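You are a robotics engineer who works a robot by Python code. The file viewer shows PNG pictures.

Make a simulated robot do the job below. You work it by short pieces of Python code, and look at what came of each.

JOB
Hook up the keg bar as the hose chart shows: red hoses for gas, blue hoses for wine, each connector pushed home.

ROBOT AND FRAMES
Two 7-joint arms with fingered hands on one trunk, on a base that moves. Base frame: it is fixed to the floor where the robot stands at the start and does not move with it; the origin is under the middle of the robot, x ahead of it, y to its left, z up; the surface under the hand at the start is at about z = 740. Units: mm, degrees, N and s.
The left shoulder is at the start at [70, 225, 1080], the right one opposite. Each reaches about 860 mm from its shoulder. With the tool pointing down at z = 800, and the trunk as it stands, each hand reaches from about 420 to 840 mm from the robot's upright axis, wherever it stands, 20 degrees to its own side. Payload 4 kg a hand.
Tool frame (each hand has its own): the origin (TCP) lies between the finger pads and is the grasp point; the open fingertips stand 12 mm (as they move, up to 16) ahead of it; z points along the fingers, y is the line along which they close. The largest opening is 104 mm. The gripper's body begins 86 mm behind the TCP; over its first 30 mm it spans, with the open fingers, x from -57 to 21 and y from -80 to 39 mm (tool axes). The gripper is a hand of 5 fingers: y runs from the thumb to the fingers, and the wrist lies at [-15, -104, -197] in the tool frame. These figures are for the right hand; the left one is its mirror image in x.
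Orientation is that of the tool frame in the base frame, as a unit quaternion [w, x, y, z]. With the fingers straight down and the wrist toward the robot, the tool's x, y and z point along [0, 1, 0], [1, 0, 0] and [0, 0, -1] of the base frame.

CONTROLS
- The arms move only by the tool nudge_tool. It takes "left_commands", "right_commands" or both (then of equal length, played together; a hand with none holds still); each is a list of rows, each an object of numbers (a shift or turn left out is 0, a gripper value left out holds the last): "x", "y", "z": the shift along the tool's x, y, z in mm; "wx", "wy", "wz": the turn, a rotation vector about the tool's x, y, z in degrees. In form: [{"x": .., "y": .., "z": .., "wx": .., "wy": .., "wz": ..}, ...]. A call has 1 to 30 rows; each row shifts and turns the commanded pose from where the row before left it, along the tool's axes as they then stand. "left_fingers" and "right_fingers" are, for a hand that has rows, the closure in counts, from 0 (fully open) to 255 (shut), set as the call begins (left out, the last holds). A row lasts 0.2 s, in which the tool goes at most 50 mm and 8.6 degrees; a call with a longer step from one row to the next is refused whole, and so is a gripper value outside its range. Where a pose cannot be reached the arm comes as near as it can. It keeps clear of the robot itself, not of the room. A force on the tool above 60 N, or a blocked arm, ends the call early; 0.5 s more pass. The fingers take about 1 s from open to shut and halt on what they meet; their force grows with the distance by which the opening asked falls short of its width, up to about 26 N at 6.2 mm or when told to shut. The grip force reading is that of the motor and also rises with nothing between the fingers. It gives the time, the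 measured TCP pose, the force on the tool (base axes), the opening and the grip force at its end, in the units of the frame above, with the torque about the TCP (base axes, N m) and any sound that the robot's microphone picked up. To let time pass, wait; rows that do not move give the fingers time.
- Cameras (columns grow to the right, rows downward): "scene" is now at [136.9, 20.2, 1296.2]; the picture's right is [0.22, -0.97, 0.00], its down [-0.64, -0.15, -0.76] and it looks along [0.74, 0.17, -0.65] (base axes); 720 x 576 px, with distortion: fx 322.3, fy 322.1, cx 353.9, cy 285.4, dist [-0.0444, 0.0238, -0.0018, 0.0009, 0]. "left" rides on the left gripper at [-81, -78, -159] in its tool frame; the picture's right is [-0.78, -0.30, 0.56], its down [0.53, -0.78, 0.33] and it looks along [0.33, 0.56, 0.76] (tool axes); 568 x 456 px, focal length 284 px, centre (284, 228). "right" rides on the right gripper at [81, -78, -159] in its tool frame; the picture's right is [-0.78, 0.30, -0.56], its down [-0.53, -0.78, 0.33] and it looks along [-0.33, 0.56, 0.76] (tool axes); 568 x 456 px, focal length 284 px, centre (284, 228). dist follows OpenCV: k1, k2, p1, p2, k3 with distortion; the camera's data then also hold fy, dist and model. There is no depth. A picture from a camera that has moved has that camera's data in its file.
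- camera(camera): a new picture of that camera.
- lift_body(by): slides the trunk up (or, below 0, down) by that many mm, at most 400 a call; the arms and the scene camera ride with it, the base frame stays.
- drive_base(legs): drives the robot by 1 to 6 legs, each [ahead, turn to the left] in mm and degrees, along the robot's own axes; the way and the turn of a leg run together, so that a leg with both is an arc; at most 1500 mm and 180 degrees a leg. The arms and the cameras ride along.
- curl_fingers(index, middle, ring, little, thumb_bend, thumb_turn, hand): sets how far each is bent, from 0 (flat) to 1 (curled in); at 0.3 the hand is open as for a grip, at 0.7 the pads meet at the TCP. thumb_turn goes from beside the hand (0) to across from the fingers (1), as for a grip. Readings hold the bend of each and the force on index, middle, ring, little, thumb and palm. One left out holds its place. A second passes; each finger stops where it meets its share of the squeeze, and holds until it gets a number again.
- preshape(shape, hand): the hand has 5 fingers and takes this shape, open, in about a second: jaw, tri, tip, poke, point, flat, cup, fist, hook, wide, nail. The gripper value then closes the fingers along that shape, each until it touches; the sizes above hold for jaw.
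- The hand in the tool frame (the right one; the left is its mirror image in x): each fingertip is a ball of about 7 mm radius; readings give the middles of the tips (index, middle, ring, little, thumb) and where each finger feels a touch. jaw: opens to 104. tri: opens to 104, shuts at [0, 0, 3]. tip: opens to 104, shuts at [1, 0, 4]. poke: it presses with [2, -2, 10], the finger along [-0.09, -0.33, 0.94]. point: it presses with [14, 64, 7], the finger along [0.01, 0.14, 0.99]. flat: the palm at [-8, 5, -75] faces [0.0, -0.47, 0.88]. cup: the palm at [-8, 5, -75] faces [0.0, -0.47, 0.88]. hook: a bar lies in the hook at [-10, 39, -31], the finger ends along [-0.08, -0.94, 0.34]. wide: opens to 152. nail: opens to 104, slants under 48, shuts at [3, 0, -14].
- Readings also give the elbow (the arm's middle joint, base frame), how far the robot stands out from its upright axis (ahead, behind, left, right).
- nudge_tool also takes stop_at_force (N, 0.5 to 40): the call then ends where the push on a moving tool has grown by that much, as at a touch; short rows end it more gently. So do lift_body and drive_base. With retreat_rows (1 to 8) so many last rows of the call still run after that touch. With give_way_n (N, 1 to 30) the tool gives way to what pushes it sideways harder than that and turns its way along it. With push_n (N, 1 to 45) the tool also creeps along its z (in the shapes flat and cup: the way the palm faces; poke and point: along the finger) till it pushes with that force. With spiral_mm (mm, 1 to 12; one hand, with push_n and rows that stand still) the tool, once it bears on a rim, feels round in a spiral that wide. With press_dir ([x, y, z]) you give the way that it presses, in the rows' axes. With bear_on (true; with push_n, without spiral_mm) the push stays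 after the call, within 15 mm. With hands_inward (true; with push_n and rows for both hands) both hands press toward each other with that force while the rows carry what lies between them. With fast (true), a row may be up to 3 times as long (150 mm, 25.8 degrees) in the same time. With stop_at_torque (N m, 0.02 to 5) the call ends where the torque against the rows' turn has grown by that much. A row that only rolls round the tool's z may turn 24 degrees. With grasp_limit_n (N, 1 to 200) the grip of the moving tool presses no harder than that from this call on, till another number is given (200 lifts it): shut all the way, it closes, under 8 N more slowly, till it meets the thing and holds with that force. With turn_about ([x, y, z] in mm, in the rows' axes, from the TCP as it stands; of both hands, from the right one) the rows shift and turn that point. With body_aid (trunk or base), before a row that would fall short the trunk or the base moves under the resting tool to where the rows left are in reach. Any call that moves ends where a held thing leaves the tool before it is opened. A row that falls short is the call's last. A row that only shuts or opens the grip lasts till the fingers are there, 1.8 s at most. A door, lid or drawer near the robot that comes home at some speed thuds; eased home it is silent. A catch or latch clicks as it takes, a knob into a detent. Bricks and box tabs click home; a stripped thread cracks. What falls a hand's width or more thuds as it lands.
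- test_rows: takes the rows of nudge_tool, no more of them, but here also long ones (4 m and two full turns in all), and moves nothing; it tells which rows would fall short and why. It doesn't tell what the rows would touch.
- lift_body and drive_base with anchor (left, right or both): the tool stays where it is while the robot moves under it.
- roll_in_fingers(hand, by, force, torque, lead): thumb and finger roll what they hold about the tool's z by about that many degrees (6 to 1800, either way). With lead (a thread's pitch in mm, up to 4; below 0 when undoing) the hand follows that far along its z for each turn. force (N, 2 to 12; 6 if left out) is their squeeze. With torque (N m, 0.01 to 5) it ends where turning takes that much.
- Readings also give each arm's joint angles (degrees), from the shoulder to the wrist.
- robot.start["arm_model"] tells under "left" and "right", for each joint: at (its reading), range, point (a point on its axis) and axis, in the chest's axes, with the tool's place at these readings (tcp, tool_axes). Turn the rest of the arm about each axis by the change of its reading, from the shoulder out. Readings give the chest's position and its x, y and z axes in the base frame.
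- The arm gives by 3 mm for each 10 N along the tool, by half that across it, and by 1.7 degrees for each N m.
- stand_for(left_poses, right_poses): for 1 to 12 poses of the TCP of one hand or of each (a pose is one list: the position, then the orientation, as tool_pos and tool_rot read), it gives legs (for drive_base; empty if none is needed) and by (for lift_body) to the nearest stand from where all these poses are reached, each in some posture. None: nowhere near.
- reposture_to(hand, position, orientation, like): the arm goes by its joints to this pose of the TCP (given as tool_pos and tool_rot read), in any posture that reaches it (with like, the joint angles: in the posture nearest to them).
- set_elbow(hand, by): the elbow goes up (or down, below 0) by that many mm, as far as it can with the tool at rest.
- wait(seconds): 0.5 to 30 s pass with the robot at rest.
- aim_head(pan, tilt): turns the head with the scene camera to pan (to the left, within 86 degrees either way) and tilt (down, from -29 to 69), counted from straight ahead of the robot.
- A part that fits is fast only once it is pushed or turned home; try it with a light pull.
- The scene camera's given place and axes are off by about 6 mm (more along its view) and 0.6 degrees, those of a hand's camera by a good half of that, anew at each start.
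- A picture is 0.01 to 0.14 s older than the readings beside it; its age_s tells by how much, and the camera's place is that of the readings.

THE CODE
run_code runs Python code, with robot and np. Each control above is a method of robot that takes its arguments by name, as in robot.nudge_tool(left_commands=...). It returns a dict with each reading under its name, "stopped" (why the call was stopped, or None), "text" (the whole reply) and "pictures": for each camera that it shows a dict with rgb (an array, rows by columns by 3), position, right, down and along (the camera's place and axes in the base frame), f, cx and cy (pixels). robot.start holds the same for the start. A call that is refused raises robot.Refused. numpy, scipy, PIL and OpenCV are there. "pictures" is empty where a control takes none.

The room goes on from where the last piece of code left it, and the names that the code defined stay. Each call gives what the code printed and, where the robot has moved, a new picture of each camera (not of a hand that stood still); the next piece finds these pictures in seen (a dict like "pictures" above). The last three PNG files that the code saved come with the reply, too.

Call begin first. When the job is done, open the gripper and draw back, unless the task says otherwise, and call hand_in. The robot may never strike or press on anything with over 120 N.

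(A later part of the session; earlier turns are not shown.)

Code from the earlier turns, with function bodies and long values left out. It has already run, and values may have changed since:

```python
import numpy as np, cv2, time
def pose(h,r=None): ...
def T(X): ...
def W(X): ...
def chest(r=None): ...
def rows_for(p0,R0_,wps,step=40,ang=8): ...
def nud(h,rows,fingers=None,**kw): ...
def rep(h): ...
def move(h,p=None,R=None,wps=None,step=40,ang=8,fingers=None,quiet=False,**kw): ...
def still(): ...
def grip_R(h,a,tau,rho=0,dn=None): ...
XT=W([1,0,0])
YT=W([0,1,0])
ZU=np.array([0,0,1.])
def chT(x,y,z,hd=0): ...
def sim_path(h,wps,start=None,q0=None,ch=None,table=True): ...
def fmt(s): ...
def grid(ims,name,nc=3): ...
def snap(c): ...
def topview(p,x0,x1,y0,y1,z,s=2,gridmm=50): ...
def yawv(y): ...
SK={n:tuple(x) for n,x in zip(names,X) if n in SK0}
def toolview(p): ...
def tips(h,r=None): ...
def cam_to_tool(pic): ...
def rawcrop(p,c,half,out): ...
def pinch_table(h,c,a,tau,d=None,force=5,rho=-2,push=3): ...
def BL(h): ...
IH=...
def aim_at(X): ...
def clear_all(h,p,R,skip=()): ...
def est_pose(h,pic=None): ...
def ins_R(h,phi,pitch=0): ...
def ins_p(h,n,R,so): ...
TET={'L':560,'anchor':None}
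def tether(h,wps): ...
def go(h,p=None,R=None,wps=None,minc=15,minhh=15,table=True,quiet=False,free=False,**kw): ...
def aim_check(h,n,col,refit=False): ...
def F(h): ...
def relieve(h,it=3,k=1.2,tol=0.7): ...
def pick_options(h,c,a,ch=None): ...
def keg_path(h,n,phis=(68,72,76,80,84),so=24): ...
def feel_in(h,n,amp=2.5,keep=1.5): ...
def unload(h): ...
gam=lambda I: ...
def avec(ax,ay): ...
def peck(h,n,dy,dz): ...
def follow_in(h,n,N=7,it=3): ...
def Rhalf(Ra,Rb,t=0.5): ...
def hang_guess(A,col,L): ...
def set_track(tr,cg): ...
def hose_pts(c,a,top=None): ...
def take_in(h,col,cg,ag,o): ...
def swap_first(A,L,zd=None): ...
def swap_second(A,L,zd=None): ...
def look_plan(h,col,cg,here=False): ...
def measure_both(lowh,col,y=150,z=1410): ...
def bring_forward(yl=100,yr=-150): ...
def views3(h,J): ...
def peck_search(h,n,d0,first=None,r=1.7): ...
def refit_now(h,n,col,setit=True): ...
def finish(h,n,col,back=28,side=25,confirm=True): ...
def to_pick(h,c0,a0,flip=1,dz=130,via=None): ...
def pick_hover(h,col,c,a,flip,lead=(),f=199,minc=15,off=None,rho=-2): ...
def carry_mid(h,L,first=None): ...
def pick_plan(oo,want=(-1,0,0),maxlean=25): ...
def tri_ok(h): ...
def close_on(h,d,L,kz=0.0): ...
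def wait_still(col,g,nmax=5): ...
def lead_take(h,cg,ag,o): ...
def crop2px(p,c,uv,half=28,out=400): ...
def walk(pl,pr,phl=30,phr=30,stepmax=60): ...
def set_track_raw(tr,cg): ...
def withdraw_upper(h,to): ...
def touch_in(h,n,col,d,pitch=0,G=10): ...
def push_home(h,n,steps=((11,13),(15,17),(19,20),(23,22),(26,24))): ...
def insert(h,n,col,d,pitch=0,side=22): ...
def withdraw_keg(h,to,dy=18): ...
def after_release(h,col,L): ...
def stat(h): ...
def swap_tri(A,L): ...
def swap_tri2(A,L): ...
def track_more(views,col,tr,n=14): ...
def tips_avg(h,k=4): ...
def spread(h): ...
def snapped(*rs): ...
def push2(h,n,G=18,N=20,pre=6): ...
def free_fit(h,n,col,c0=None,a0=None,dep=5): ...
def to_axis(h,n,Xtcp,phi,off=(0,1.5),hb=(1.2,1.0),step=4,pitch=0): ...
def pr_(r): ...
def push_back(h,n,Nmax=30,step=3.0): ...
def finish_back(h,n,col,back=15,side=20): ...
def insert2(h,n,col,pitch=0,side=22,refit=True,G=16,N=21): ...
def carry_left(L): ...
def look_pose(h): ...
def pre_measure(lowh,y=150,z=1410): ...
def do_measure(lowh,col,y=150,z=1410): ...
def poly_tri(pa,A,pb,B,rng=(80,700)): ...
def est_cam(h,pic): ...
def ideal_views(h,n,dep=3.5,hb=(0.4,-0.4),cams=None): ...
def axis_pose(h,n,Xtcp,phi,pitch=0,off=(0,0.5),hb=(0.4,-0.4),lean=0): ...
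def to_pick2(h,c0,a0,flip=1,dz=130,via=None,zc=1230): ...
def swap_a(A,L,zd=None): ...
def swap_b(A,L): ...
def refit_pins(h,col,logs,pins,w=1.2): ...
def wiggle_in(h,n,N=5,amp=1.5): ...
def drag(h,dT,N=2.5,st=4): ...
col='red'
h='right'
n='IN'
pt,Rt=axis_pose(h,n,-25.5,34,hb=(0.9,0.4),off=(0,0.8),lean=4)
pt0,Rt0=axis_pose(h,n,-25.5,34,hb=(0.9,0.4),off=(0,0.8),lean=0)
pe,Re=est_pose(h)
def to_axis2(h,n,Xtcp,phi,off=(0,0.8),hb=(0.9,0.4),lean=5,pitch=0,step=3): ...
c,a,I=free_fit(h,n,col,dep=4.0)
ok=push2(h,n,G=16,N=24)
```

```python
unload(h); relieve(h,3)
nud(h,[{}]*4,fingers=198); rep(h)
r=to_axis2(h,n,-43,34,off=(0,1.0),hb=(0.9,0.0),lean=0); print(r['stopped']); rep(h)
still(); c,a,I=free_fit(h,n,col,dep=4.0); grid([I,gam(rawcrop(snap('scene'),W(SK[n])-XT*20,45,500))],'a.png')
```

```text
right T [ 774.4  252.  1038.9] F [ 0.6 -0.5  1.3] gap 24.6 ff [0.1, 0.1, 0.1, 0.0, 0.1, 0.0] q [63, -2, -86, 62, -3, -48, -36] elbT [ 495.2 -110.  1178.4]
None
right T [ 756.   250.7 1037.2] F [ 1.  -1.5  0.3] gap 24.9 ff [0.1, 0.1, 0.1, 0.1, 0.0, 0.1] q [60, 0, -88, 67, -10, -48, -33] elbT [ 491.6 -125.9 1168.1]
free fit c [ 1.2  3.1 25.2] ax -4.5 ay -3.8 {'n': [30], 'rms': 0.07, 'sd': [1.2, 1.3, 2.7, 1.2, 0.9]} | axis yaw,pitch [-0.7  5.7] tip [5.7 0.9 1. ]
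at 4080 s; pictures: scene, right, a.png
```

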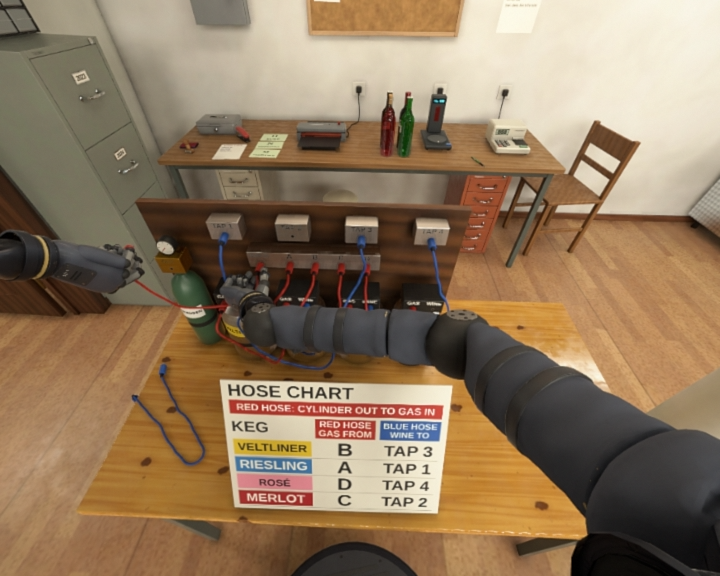

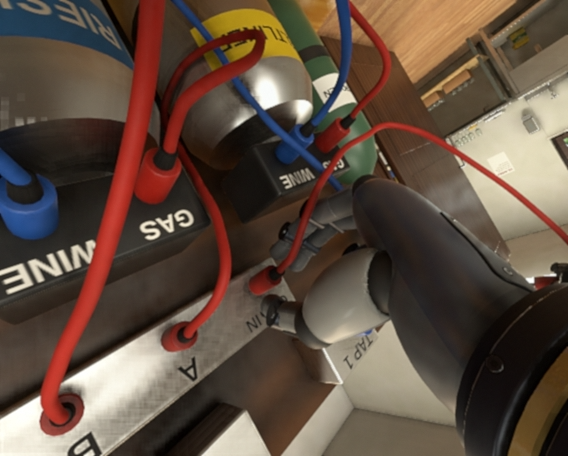

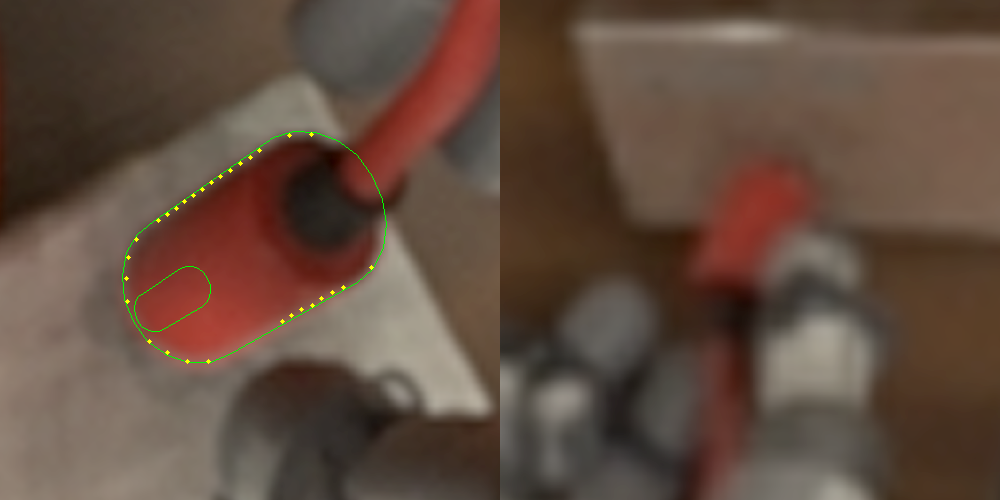

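```python
nud(h,[{}]*9,fingers=255,grasp_limit_n=4); rep(h); print(tips(h)[[0,1,4]].tolist())
c,a,I=free_fit(h,n,col,dep=4.5)
ok=push_back(h,n,28); print('snap',ok)
grid([I,gam(rawcrop(toolview(snap(h)),np.array([0,0,15.]),28,500)),gam(rawcrop(snap('scene'),W(SK[n])-XT*20,45,500))],'a.png')
```

```text
right T [ 755.1  252.  1037.4] F [-0.3  0.5  0.4] gap 0.1 ff [2.2, 0.1, 0.0, 0.0, 0.1, 0.0] q [60, 0, -88, 67, -10, -48, -33] elbT [ 491.6 -125.9 1168.1]
[[8.1, 10.1, 4.0], [-8.5, 0.0, 3.9], [-0.2, -8.3, 2.6]]
free fit c [ 1.5  1.6 25.4] ax -4.3 ay -2.0 {'n': [23], 'rms': 0.04, 'sd': [1.2, 1.4, 2.7, 5.9, 3.7]} | axis yaw,pitch [0.7 4.6] tip [5.2 0.8 1.3]
F [-2.5  0.2 -0.2] [2.8, 0.0, 0.0, 0.0, 5.2, 0.0] [[9.5, 9.6, 3.2], [-8.4, -0.2, 4.0], [-0.2, -8.3, 2.6]] [] tcp [-42.5  -0.1   1.3]
F [-5.7 -0.4  0. ] [3.9, 0.0, 0.1, 0.0, 6.6, 0.0] [[9.5, 9.6, 3.2], [-8.3, -1.3, 3.7], [-0.2, -8.3, 2.6]] [] tcp [-40.9   0.5   1.4]
F [-9.4  0.2 -0.2] [5.3, 0.0, 0.0, 0.0, 8.3, 0.0] [[9.5, 9.6, 3.2], [-8.3, -1.3, 3.7], [-0.2, -8.3, 2.6]] [] tcp [-39.4   0.8   0.5]
F [-12.8  -0.6   0.4] [6.3, 0.0, 0.0, 0.0, 10.0, 0.0] [[9.5, 9.6, 3.2], [-8.3, -1.3, 3.7], [-0.2, -8.3, 2.6]] [] tcp [-39.1   2.    1.4]
F [-12.3  -0.8   1.1] [6.2, 0.0, 0.0, 0.0, 10.7, 0.0] [[8.8, 8.0, 4.2], [-8.3, -1.3, 3.7], [-0.2, -8.3, 2.6]] [] tcp [-36.5   2.6   1.4]
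>> heard: snap
F [-11.1   0.3   0.2] [6.4, 0.0, 0.0, 0.1, 9.2, 0.1] [[9.6, 8.9, 3.7], [-8.3, -1.3, 3.7], [-0.2, -8.3, 2.6]] [] tcp [-35.5   2.2   1.8]
snap True
at 4092 s; pictures: scene, right, a.png
```

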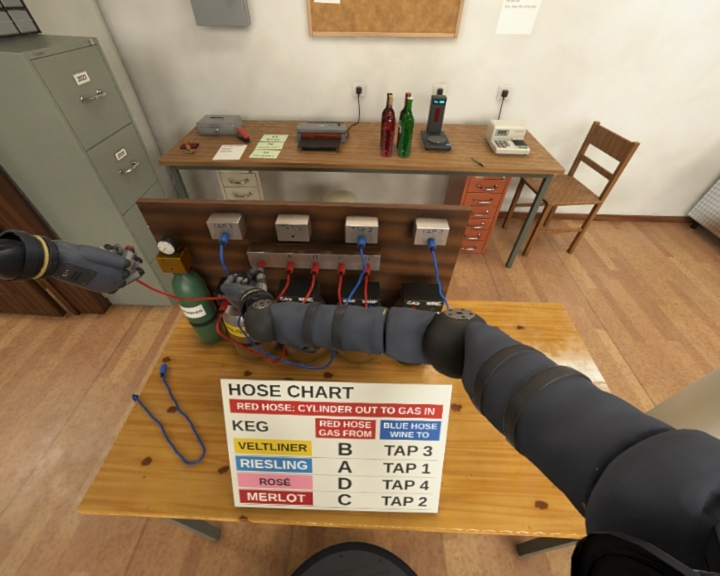

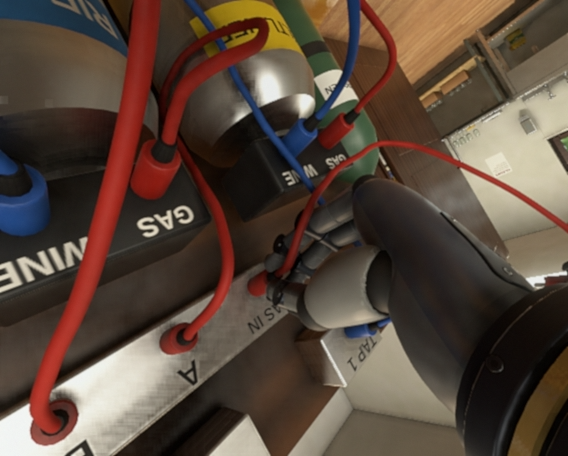

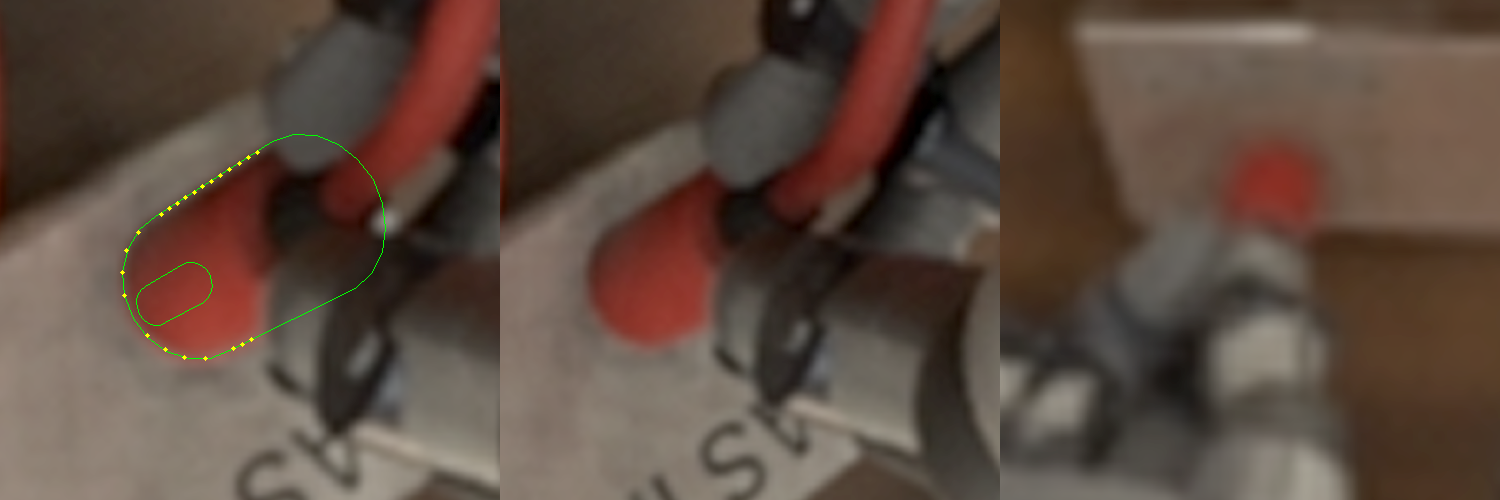

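```python
finish_back(h,n,col,back=10,side=14); print(TET)
```

```text
pull [2.7 1.5 1. ] after 4.0
right T [ 750.6  262.1 1052.7] F [-0.7 -0.7 -0.3] gap 30.3 ff [0.0, 0.1, 0.0, 0.0, 0.0, 0.1] q [61, -1, -87, 68, -8, -50, -35] elbT [ 493.4 -117.9 1171.2]
holds True None []
IN gap to face -0.4 {'n': [37], 'rms': 0.1, 'sd': [0.5, 0.3, 0.0, 0.8, 0.3]}
{'L': 430, 'anchor': 'IN'}
at 4107 s; pictures: scene, right, a.png
```

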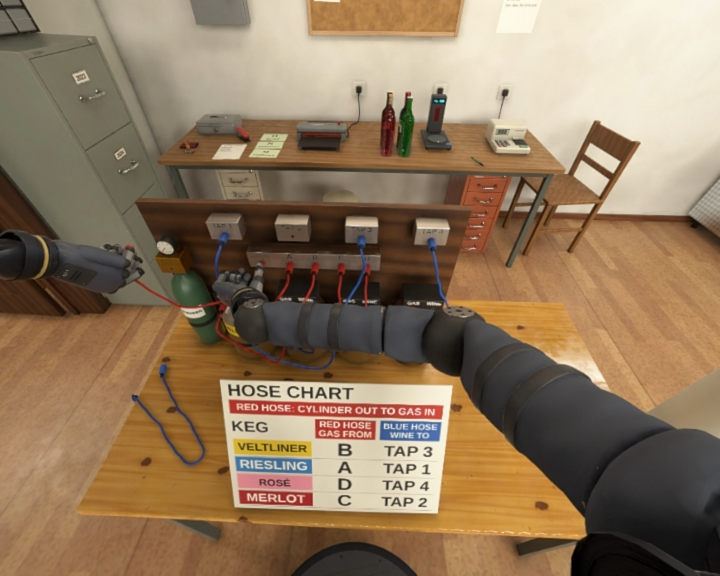

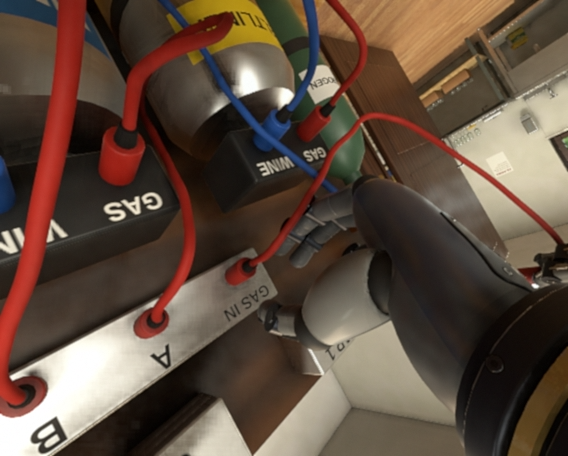

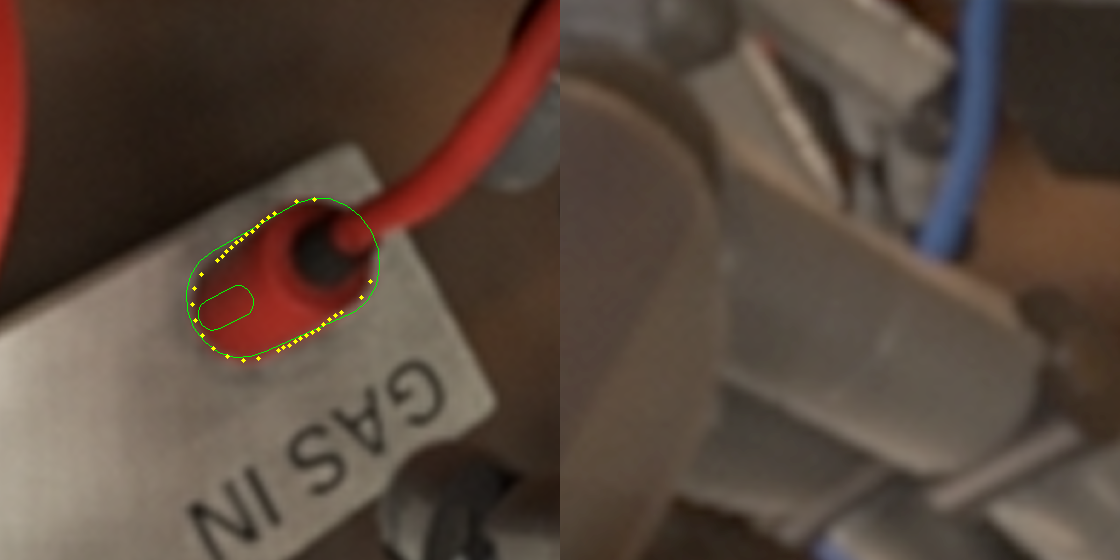

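```python
p,R=pose(h)
r=move(h,wps=[(p-XT*16-YT*8+ZU*14,R),(p-XT*45-YT*22+ZU*75,R)],step=8,stop_at_force=3); assert not r['stopped']
go(h,W([690,215,1190]),ins_R(h,25),free=True)
h='left'; n='OUT'
for phi in (35,45,55,65):
    R=ins_R(h,phi); wps=[(ins_p(h,n,R,60)+ZU*45,R),(ins_p(h,n,R,26),R),(ins_p(h,n,R,-9),R)]
    print(phi,fmt(sim_path(h,wps)),np.round(tether(h,wps)))
```

```text
right T [ 705.7  237.7 1128.5] F [-0.7 -0.5  0.6] gap 30.3 ff [0.1, 0.0, 0.1, 0.0, 0.1, 0.1] q [66, 5, -85, 89, -1, -65, -40] elbT [ 513.6 -152.9 1198.2]
right T [ 690.8  216.5 1188.7] F [0.6 0.6 1. ] gap 30.3 ff [0.1, 0.0, 0.0, 0.0, 0.0, 0.0] q [68, 9, -78, 100, 4, -71, -37] elbT [ 520.4 -169.2 1208.9]
35 hand 11 cyl#17 arm 155 self 159 hh 115 jump 5 m 13 fail None q [45, 38, -30, 63, 86, -56, -159] [272. 340.]
45 hand 11 cyl#17 arm 155 self 172 hh 114 jump 5 m 19 fail None q [49, 43, -45, 69, 83, -48, -153] [273. 340.]
55 hand 11 cyl#17 arm 156 self 172 hh 113 jump 5 m 25 fail None q [49, 43, -47, 73, 70, -48, -147] [273. 340.]
65 hand 11 cyl#17 arm 156 self 171 hh 112 jump 5 m 30 fail None q [50, 43, -50, 77, 57, -49, -142] [273. 340.]
at 4112 s; pictures: scene, right
```

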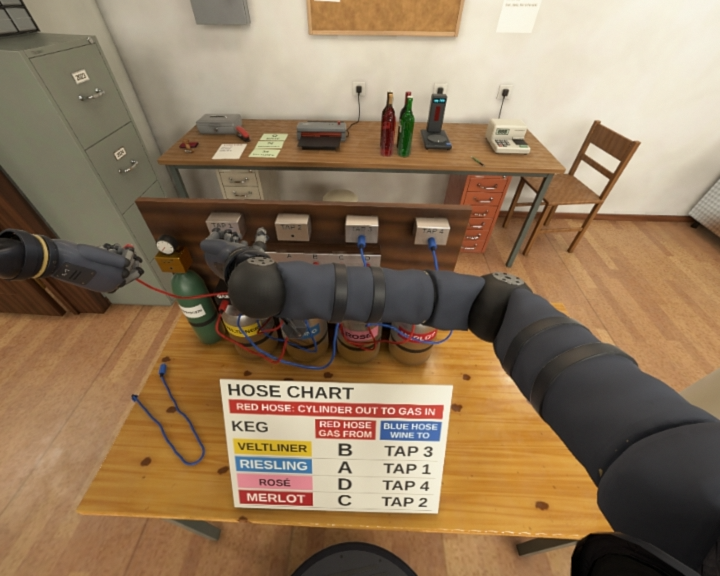

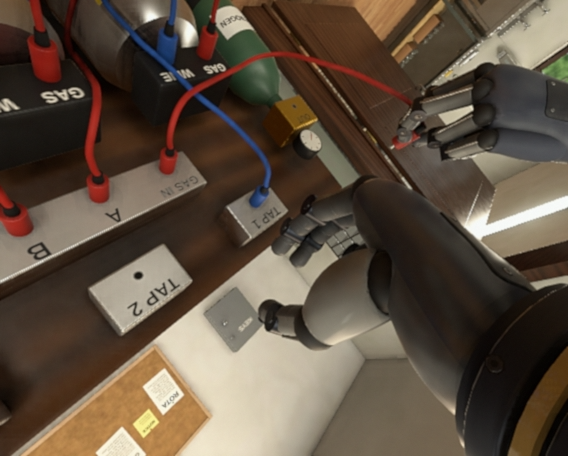

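```python
R=ins_R(h,58)
r=go(h,wps=[(ins_p(h,n,R,60)+ZU*45,R),(ins_p(h,n,R,26),R)],minc=8,step=10,stop_at_force=4); print(r['stopped'])
d,J=aim_check(h,n,col); views3(h,J)
```

```text
left T [ 714.8  459.1 1035.5] F [ 1.4  0.4 -0.3] gap 7.9 ff [3.7, 3.6, 0.0, 0.0, 6.2, 0.0] q [43, 48, -43, 83, 64, -49, -142] elbT [ 237.1  498.6 1171.3]
None
own refit dc [ 0.9  0.1 -0.2] ax 12.0 ay -4.7 (was ax 17.6 ay -6.9) {'n': [16], 'rms': 0.15, 'sd': [0.2, 0.3, 0.4, 1.3, 0.7]}
hole score 0.78 seen offset (right,up) -0.6 0.1 | tip->hole T [25.4  2.2 -0.6] | axis yaw -0.1 pitch up 0.0
at 4119 s; pictures: scene, left, a.png
```

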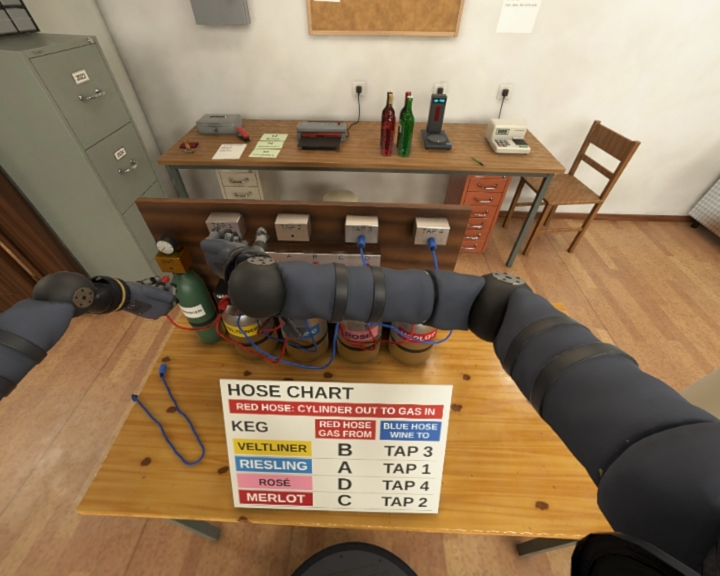

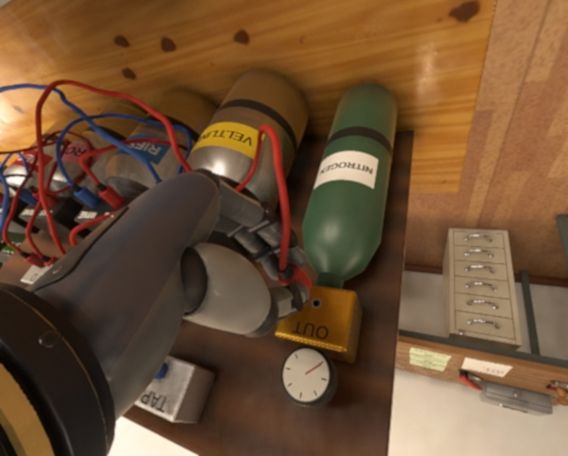

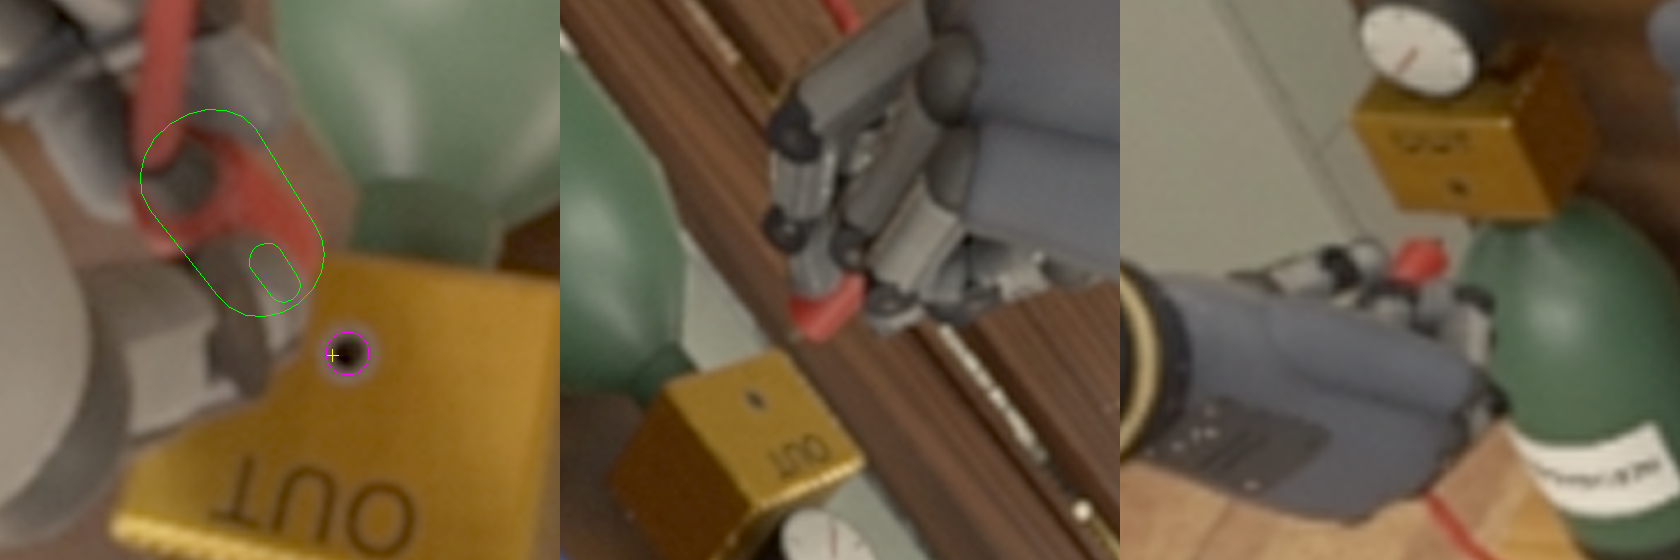

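```python
ok,dd=insert2(h,n,col,0,side=20)
```

```text
own refit dc [ 0.4  0.1 -0.2] ax 13.3 ay -6.7 (was ax 17.6 ay -6.9) {'n': [16], 'rms': 0.08, 'sd': [0.2, 0.3, 0.4, 0.7, 0.6]}
hole score 0.76 seen offset (right,up) -0.6 0.1 | tip->hole T [25.8  1.   0.1] | axis yaw 3.4 pitch up -2.4
own refit dc [-0.   0.2 -0.1] ax 11.3 ay -6.1 (was ax 13.3 ay -6.7) {'n': [16], 'rms': 0.1, 'sd': [0.2, 0.2, 0.3, 0.7, 0.6]}
hole score 0.61 seen offset (right,up) -0.9 -0.1 | tip->hole T [11.7 -1.1 -0. ] | axis yaw 0.1 pitch up 0.3
STOPPED: stopped in row 8 (left hand): the force on the tool changed by as much as was asked; the commanded pose now li
OUT tip rel hole [ 2.2  2.3 -0.7] F [-4.   0.6  1.3] gap 5.8 [5.8, 6.2, 0.0, 0.0, 11.0, 0.1]
OUT tip rel hole [ 3.7  3.4 -0.9] F [-6.3 -0.4  0.6] gap 6.2 [6.1, 6.7, 0.0, 0.0, 11.0, 0.0]
OUT tip rel hole [ 4.   3.2 -1. ] F [-5.2 -0.2  0.5] gap 6.3 [6.1, 6.8, 0.0, 0.0, 11.2, 0.1]
OUT tip rel hole [ 5.1  3.3 -0.5] F [-7.5 -0.7  0.9] gap 6.3 [6.2, 6.7, 0.0, 0.0, 11.3, 0.1]
OUT tip rel hole [5.8 1.5 0.4] F [-6.2 -0.6  0.8] gap 5.7 [8.0, 9.5, 0.0, 0.1, 17.1, 0.0]
spread 18.3
>> heard: snap
OUT tip rel hole [9.  1.8 1. ] F [-8.8 -0.3  0.7] gap 5.8 [8.4, 9.8, 0.0, 0.0, 18.0, 0.1]
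  spread 18.3 [[-10.2, 9.9, 3.4], [8.1, 10.8, 4.2], [-0.1, -11.4, 2.6]]
snap True
pull [ 4.6 -0.1  0.2] after 3.0 mm
OUT tip rel hole [8.  1.6 1.1] F [ 3.9 -0.1 -1.2] gap 4.7 [4.9, 5.3, 0.0, 0.1, 8.5, 0.0]
holds True
left T [ 720.6  445.8 1048.6] F [-0.   0.9 -0.8] gap 32.3 ff [0.1, 0.1, 0.0, 0.0, 0.1, 0.0] q [44, 48, -43, 84, 67, -48, -146] elbT [ 238.4  500.8 1171.9]
None
{'cyl': 39, 'plugs': 2}
OUT gap to face 1.9 {'n': [37], 'rms': 0.14, 'sd': [2.0, 0.4, 0.7, 0.7, 0.7]}
at 4154 s; pictures: scene, left, a.png
```

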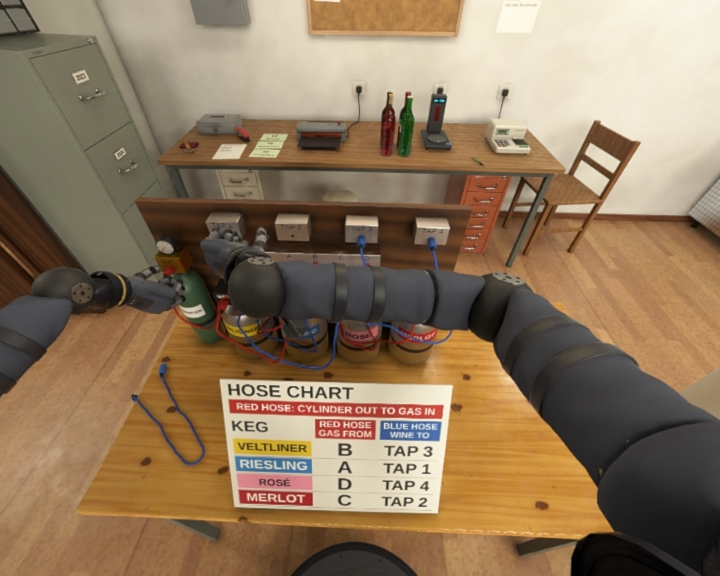

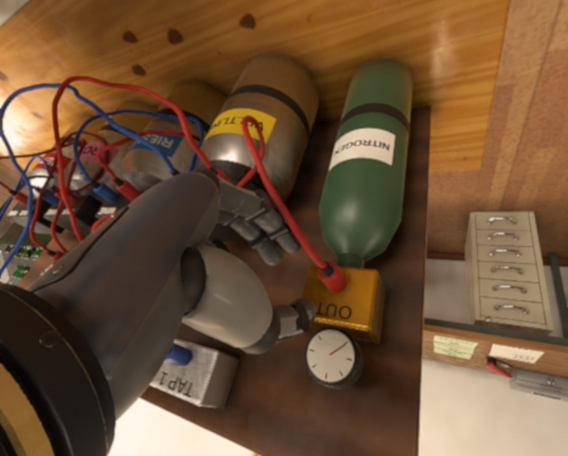

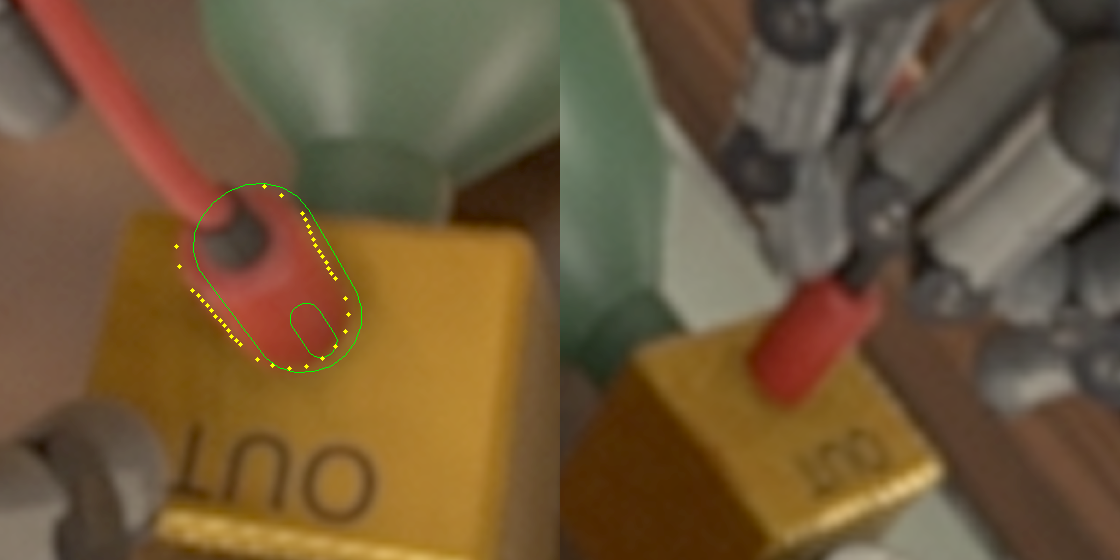

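```python
withdraw_upper(h,[640,440,1200]); print(TET)
col='blue'; L=560
c0=W([667,545,747.8]); a0=yawv(23)
pick_options(h,c0,a0,ch=chT(*T(chest()[0])[:2],1230,12))
aim_at(W([560,500,747])); still(); ps=snap('scene'); grid([topview(ps,380,760,330,650,745,2.4)],'a.png')
```

```text
{'L': 0, 'anchor': None}
flip 1 hand -27 cyl
flip -1 hand 44 cyl
at 4162 s; pictures: scene, left, a.png
```

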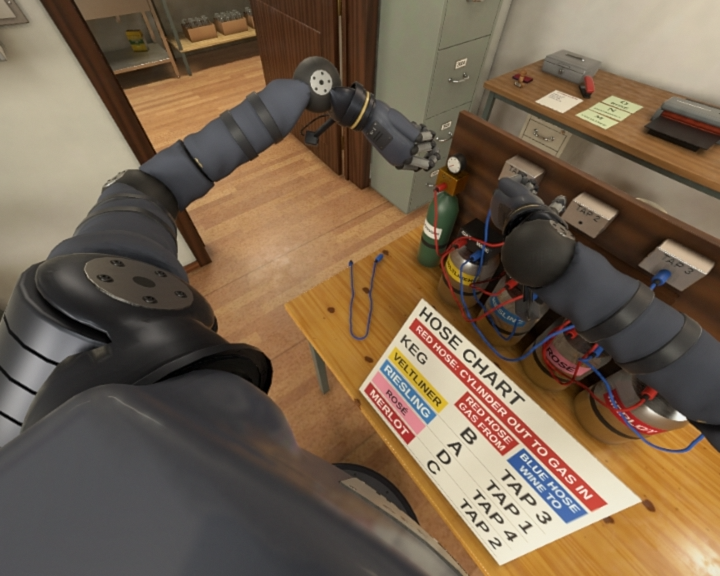

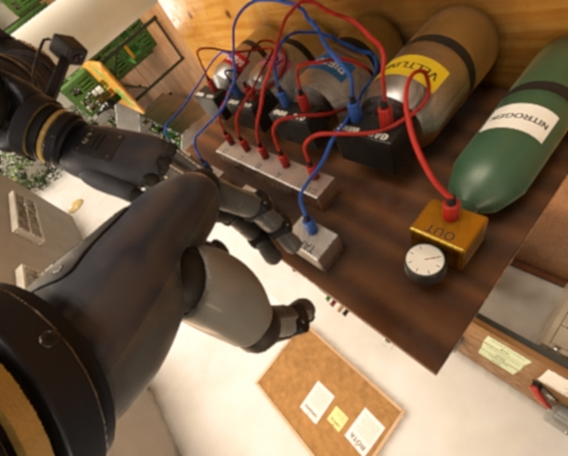

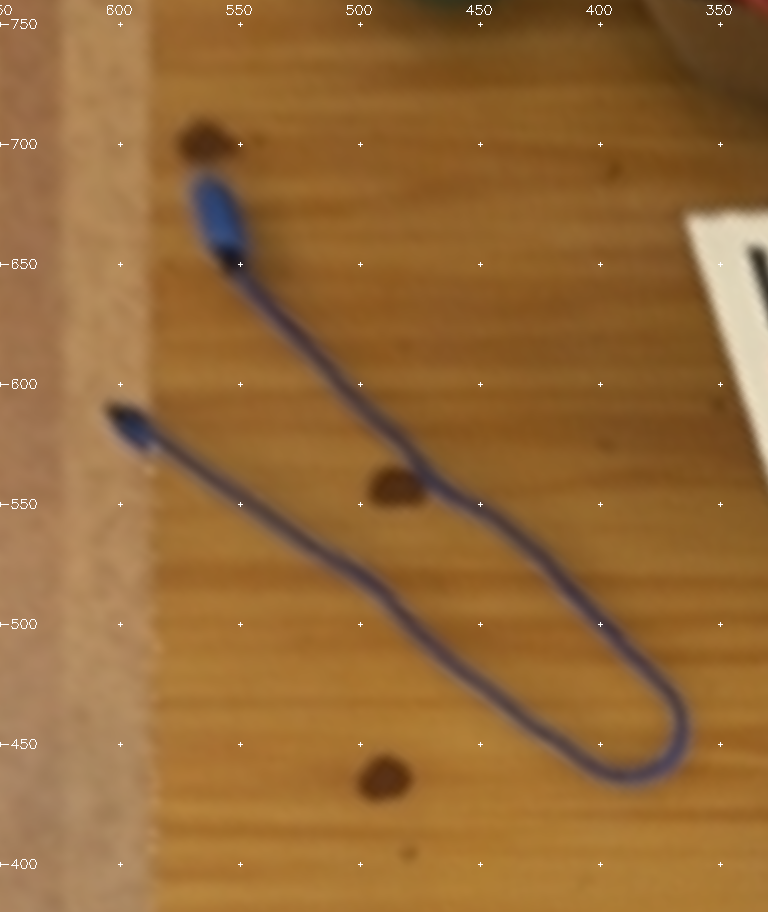

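```python
for hd,zc in ((12,1230),(12,1150),(25,1200),(35,1200)):
    print('hd',hd,zc)
    for cT,yw in (([670,560,747.8],18),([540,440,747.8],50),([600,470,747.8],45),([500,370,747.8],55)):
        print(' ',cT,yw); 
        import io,contextlib
        b_=io.StringIO()
        with contextlib.redirect_stdout(b_): pick_options(h,W(cT),yawv(yw),ch=chT(99,0,zc,hd))
        print('    ',b_.getvalue().split('\n')[1])
```

```text
hd 12 1230
  [670, 560, 747.8] 18
     flip -1 hand 50 cyl
  [540, 440, 747.8] 50
     flip -1 hand 148 chart | neg m 37 arm 138 self 94 [16, 21, 10, 71, 53, -77, -72] | pos m 37 arm 138 self 94 [16, 21, 10, 71, -127, 77, 108]
  [600, 470, 747.8] 45
     flip -1 hand 96 cyl | neg m 40 arm 138 self 117 [34, 24, 2, 44, 58, -74, -84] | pos m 40 arm 138 self 117 [34, 24, 2, 44, -122, 74, 96]
  [500, 370, 747.8] 55
     flip -1 hand 88 chart | neg m 36 arm 132 self 66 [3, 13, 12, 91, 46, -76, -61] | pos m 30 arm 132 self 66 [3, 13, 12, 91, -134, 76, 119]
hd 12 1150
  [670, 560, 747.8] 18
     flip -1 hand 50 cyl
  [540, 440, 747.8] 50
     flip -1 hand 148 chart | neg m 26 arm 99 self 98 [17, 22, 14, 84, 52, -88, -63] | pos m 26 arm 99 self 98 [17, 22, 14, 84, -128, 88, 117]
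  [600, 470, 747.8] 45
     flip -1 hand 96 cyl | neg m 29 arm 117 self 118 [32, 25, 6, 61, 55, -85, -73] | pos m 29 arm 117 self 118 [32, 25, 6, 61, -125, 85, 107]
  [500, 370, 747.8] 55
     flip -1 hand 88 chart | neg m 26 arm 98 self 68 [5, 14, 15, 103, 45, -88, -53] | pos m 26 arm 98 self 68 [5, 14, 15, 103, -135, 88, 127]
hd 25 1200
  [670, 560, 747.8] 18
     flip -1 hand 50 cyl
  [540, 440, 747.8] 50
     flip -1 hand 148 chart | neg m 32 arm 134 self 69 [29, 10, 3, 64, 44, -82, -73] | pos m 28 arm 134 self 69 [29, 10, 3, 64, -136, 82, 107]
  [600, 470, 747.8] 45
     flip -1 hand 96 cyl | neg m 24 arm 138 self 107 [51, 10, -2, 26, 48, -73, -88] | pos m 24 arm 138 self 107 [51, 10, -2, 26, -132, 73, 92]
  [500, 370, 747.8] 55
     flip -1 hand 88 chart | neg m 27 arm 123 self 32 [15, 4, 3, 86, 38, -83, -62] | pos m 25 arm 124 self 43 [15, 8, -1, 86, -139, 80, 121]
hd 35 1200
  [670, 560, 747.8] 18
     flip -1 hand 50 cyl
  [540, 440, 747.8] 50
     flip -1 hand 148 chart | neg m 26 arm 138 self 69 [39, 3, -9, 49, 46, -76, -76] | pos m 26 arm 138 self 69 [39, 3, -9, 49, -134, 76, 104]
  [600, 470, 747.8] 45
     flip -1 hand 96 cyl
  [500, 370, 747.8] 55
     flip -1 hand 88 chart | neg m 27 arm 130 self 39 [23, 5, -14, 76, 43, -77, -59] | pos m 26 arm 130 self 39 [23, 5, -14, 76, -137, 77, 121]
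at 4162 s; pictures: none, as the robot has not moved
```

```python
h='left'; flip=-1
pic=to_pick2(h,W([545,447,747.8]),yawv(52),flip=-1,dz=170,via=[580,450,1080]); rep(h)
grid([topview(pic,400,720,340,640,743,2.8)],'a.png')
```

```text
right T [ 651.  -258.3 1329.1] F [ 0.7  0.3 -0.1] gap 30.3 ff [0.0, 0.0, 0.1, 0.0, 0.1, 0.0] q [72, 105, -56, 134, 83, -32, -88] elbT [ 222.6 -533.8 1358. ]
left [580, 450, 1080] hand 113 plugs#19 arm 268 self 195 hh 529 jump 7 m 33 fail None q [57, 58, -33, 89, 91, -82, -29]
left [545, 447, 918] hand 118 plugs#13 arm 229 self 205 hh 624 jump 5 m 37 fail None q [35, 64, -37, 93, 92, -59, -38]
left T [544.  446.1 919.2] F [-0.5  0.3  0.4] gap 23.3 ff [0.0, 0.0, 0.0, 0.1, 0.0, 0.0] q [34, 64, -37, 94, 92, -59, -38] elbT [ 155.3  542.  1112.4]
left T [544.2 446.2 919.6] F [ 0.8  0.5 -0.5] gap 23.3 ff [0.0, 0.1, 0.0, 0.0, 0.0, 0.0] q [34, 64, -37, 94, 92, -59, -38] elbT [ 154.2  545.  1112.4]
at 4175 s; pictures: scene, right, left, a.png
```

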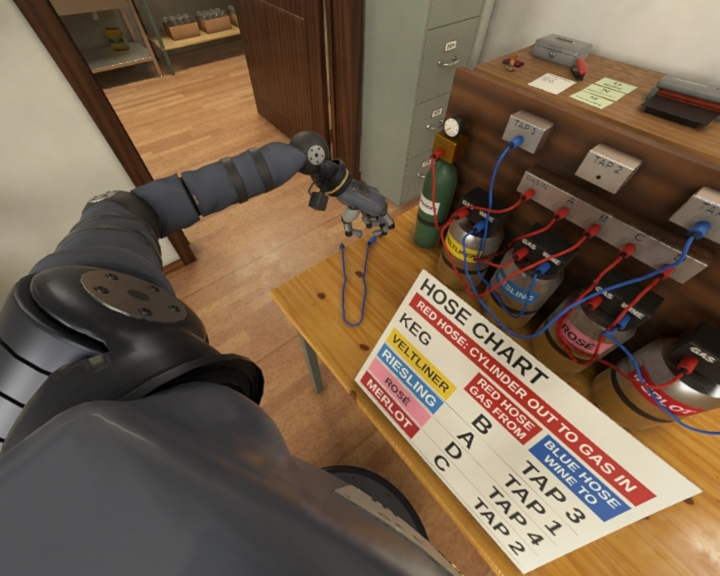

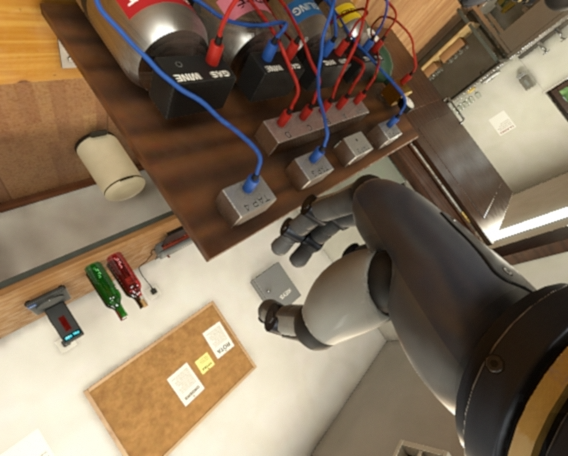

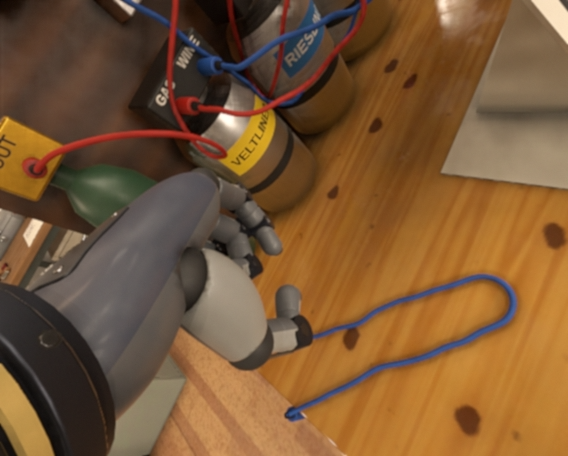

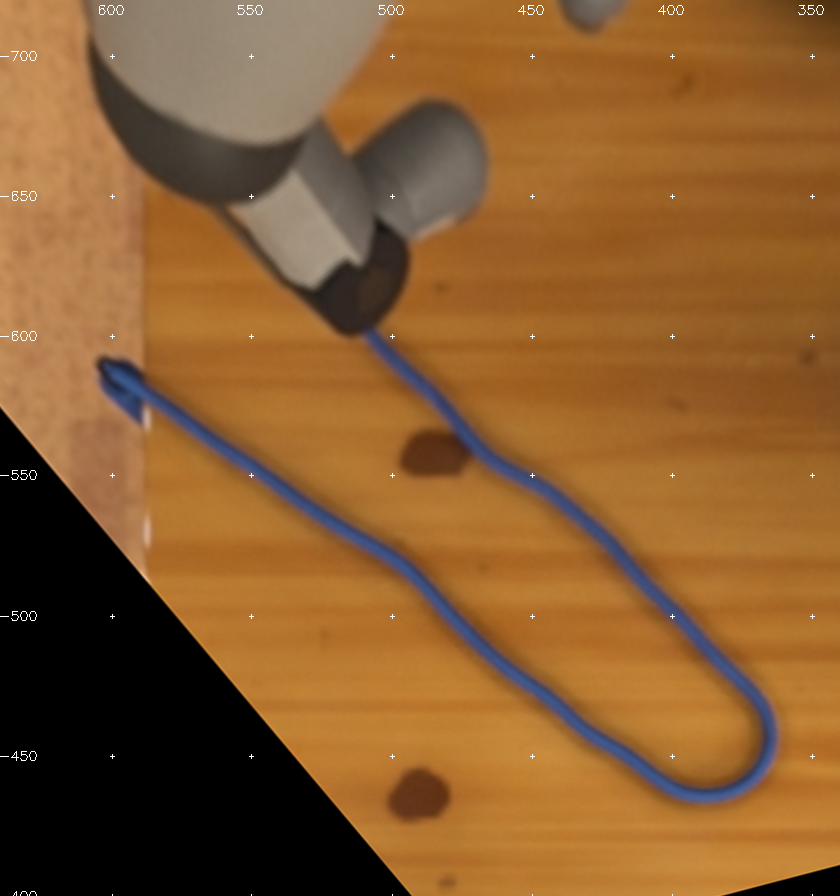

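```python
c=W([576,482,747.8]); a=yawv(46); R=grip_R(h,-a,0,-2); p=c-R@BL(h)
wps=[(p+[0,0,90],R),(p+[0,0,17],R)]
print(fmt(sim_path(h,wps,table=False)))
go(h,wps=wps,fingers=199,table=False,minc=15,step=20)
still(); pic=snap(h); pc_,Rc=cam_to_tool(pic); b=pc_+Rc@BL(h); print(T(b))
I=topview(pic,516,636,422,542,743,6); 
cv2.drawMarker(I,(int((542-T(b)[1])*6),int((636-T(b)[0])*6)),(0,255,0),cv2.MARKER_CROSS,20,1)
grid([I],'a.png')
```

```text
hand 120 cyl#7 arm 156 self 163 hh 661 jump 6 m 51 fail None q [34, 43, -36, 54, 93, -60, -75]
left T [578.6 482.2 748.9] F [-0.2  0.3  0. ] gap 23.3 ff [0.1, 0.0, 0.0, 0.1, 0.0, 0.1] q [36, 44, -39, 54, 96, -59, -75] elbT [ 223.6  480.  1037.5]
[576.7 478.8 765.5]
at 4178 s; pictures: scene, left, a.png
```

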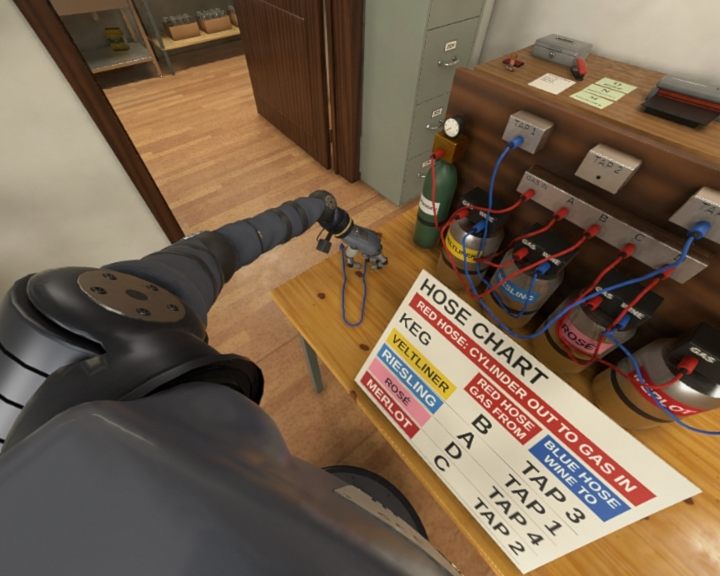

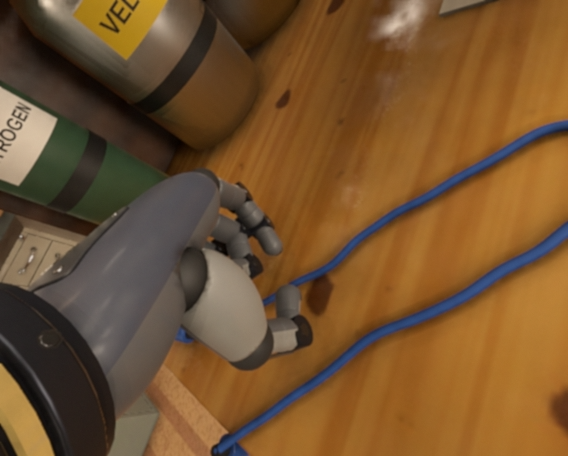

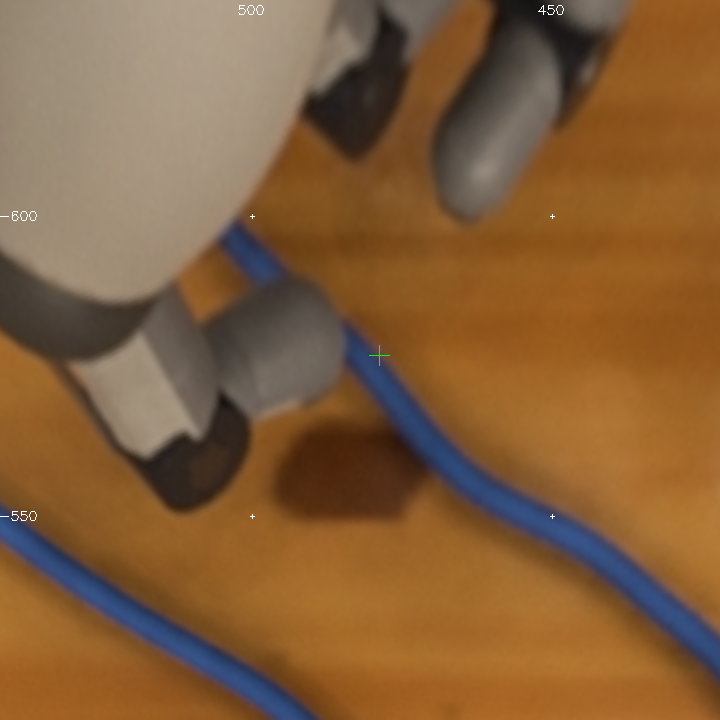

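```python
pinch_table(h,c,-a,0,W([-1.5,1.8,747.8-765.5]),force=6)
move(h,pose(h)[0]+[0,0,8],step=4,quiet=True); nud(h,[{}]*3); rep(h)
p,R=pose(h)
r=go(h,wps=[(p+W([-25,-35,3]),R)],table=False,step=5,stop_at_force=2.5); print(r['stopped'])
still(); ps=snap('scene'); grid([topview(ps,380,760,280,650,745,2.2),rawcrop(toolview(snap(h)),BL(h),35,500)],'a.png')
```

```text
STOPPED: stopped in row 5 (left hand): the force on the tool changed by as much as was asked; the commanded pose now li
touch ball z 747.6 [-0.1 -0.6  0.1]
left T [576.5 484.1 733.1] F [ 0.2 -0.   2.2] gap 0.3 ff [2.3, 0.1, 0.1, 0.0, 0.3, 0.0] q [35, 42, -38, 50, 96, -58, -78] elbT [ 229.7  473.  1032.5]
[[-4.2, 5.2, -13.2], [-2.4, -9.7, -14.7]]
left T [576.7 485.4 741.8] F [-0.1 -0.4  1.1] gap 0.3 ff [0.1, 0.0, 0.0, 0.1, 0.1, 0.0] q [35, 43, -38, 52, 95, -58, -76] elbT [ 230.7  474.4 1031.5]
left T [551.6 448.1 744. ] F [ 0.8 -0.2 -1.5] gap 0.3 ff [0.0, 0.0, 0.0, 0.1, 0.0, 0.0] q [28, 48, -39, 68, 93, -53, -67] elbT [ 187.6  489.5 1032.8]
None
at 4188 s; pictures: scene, left, a.png
```

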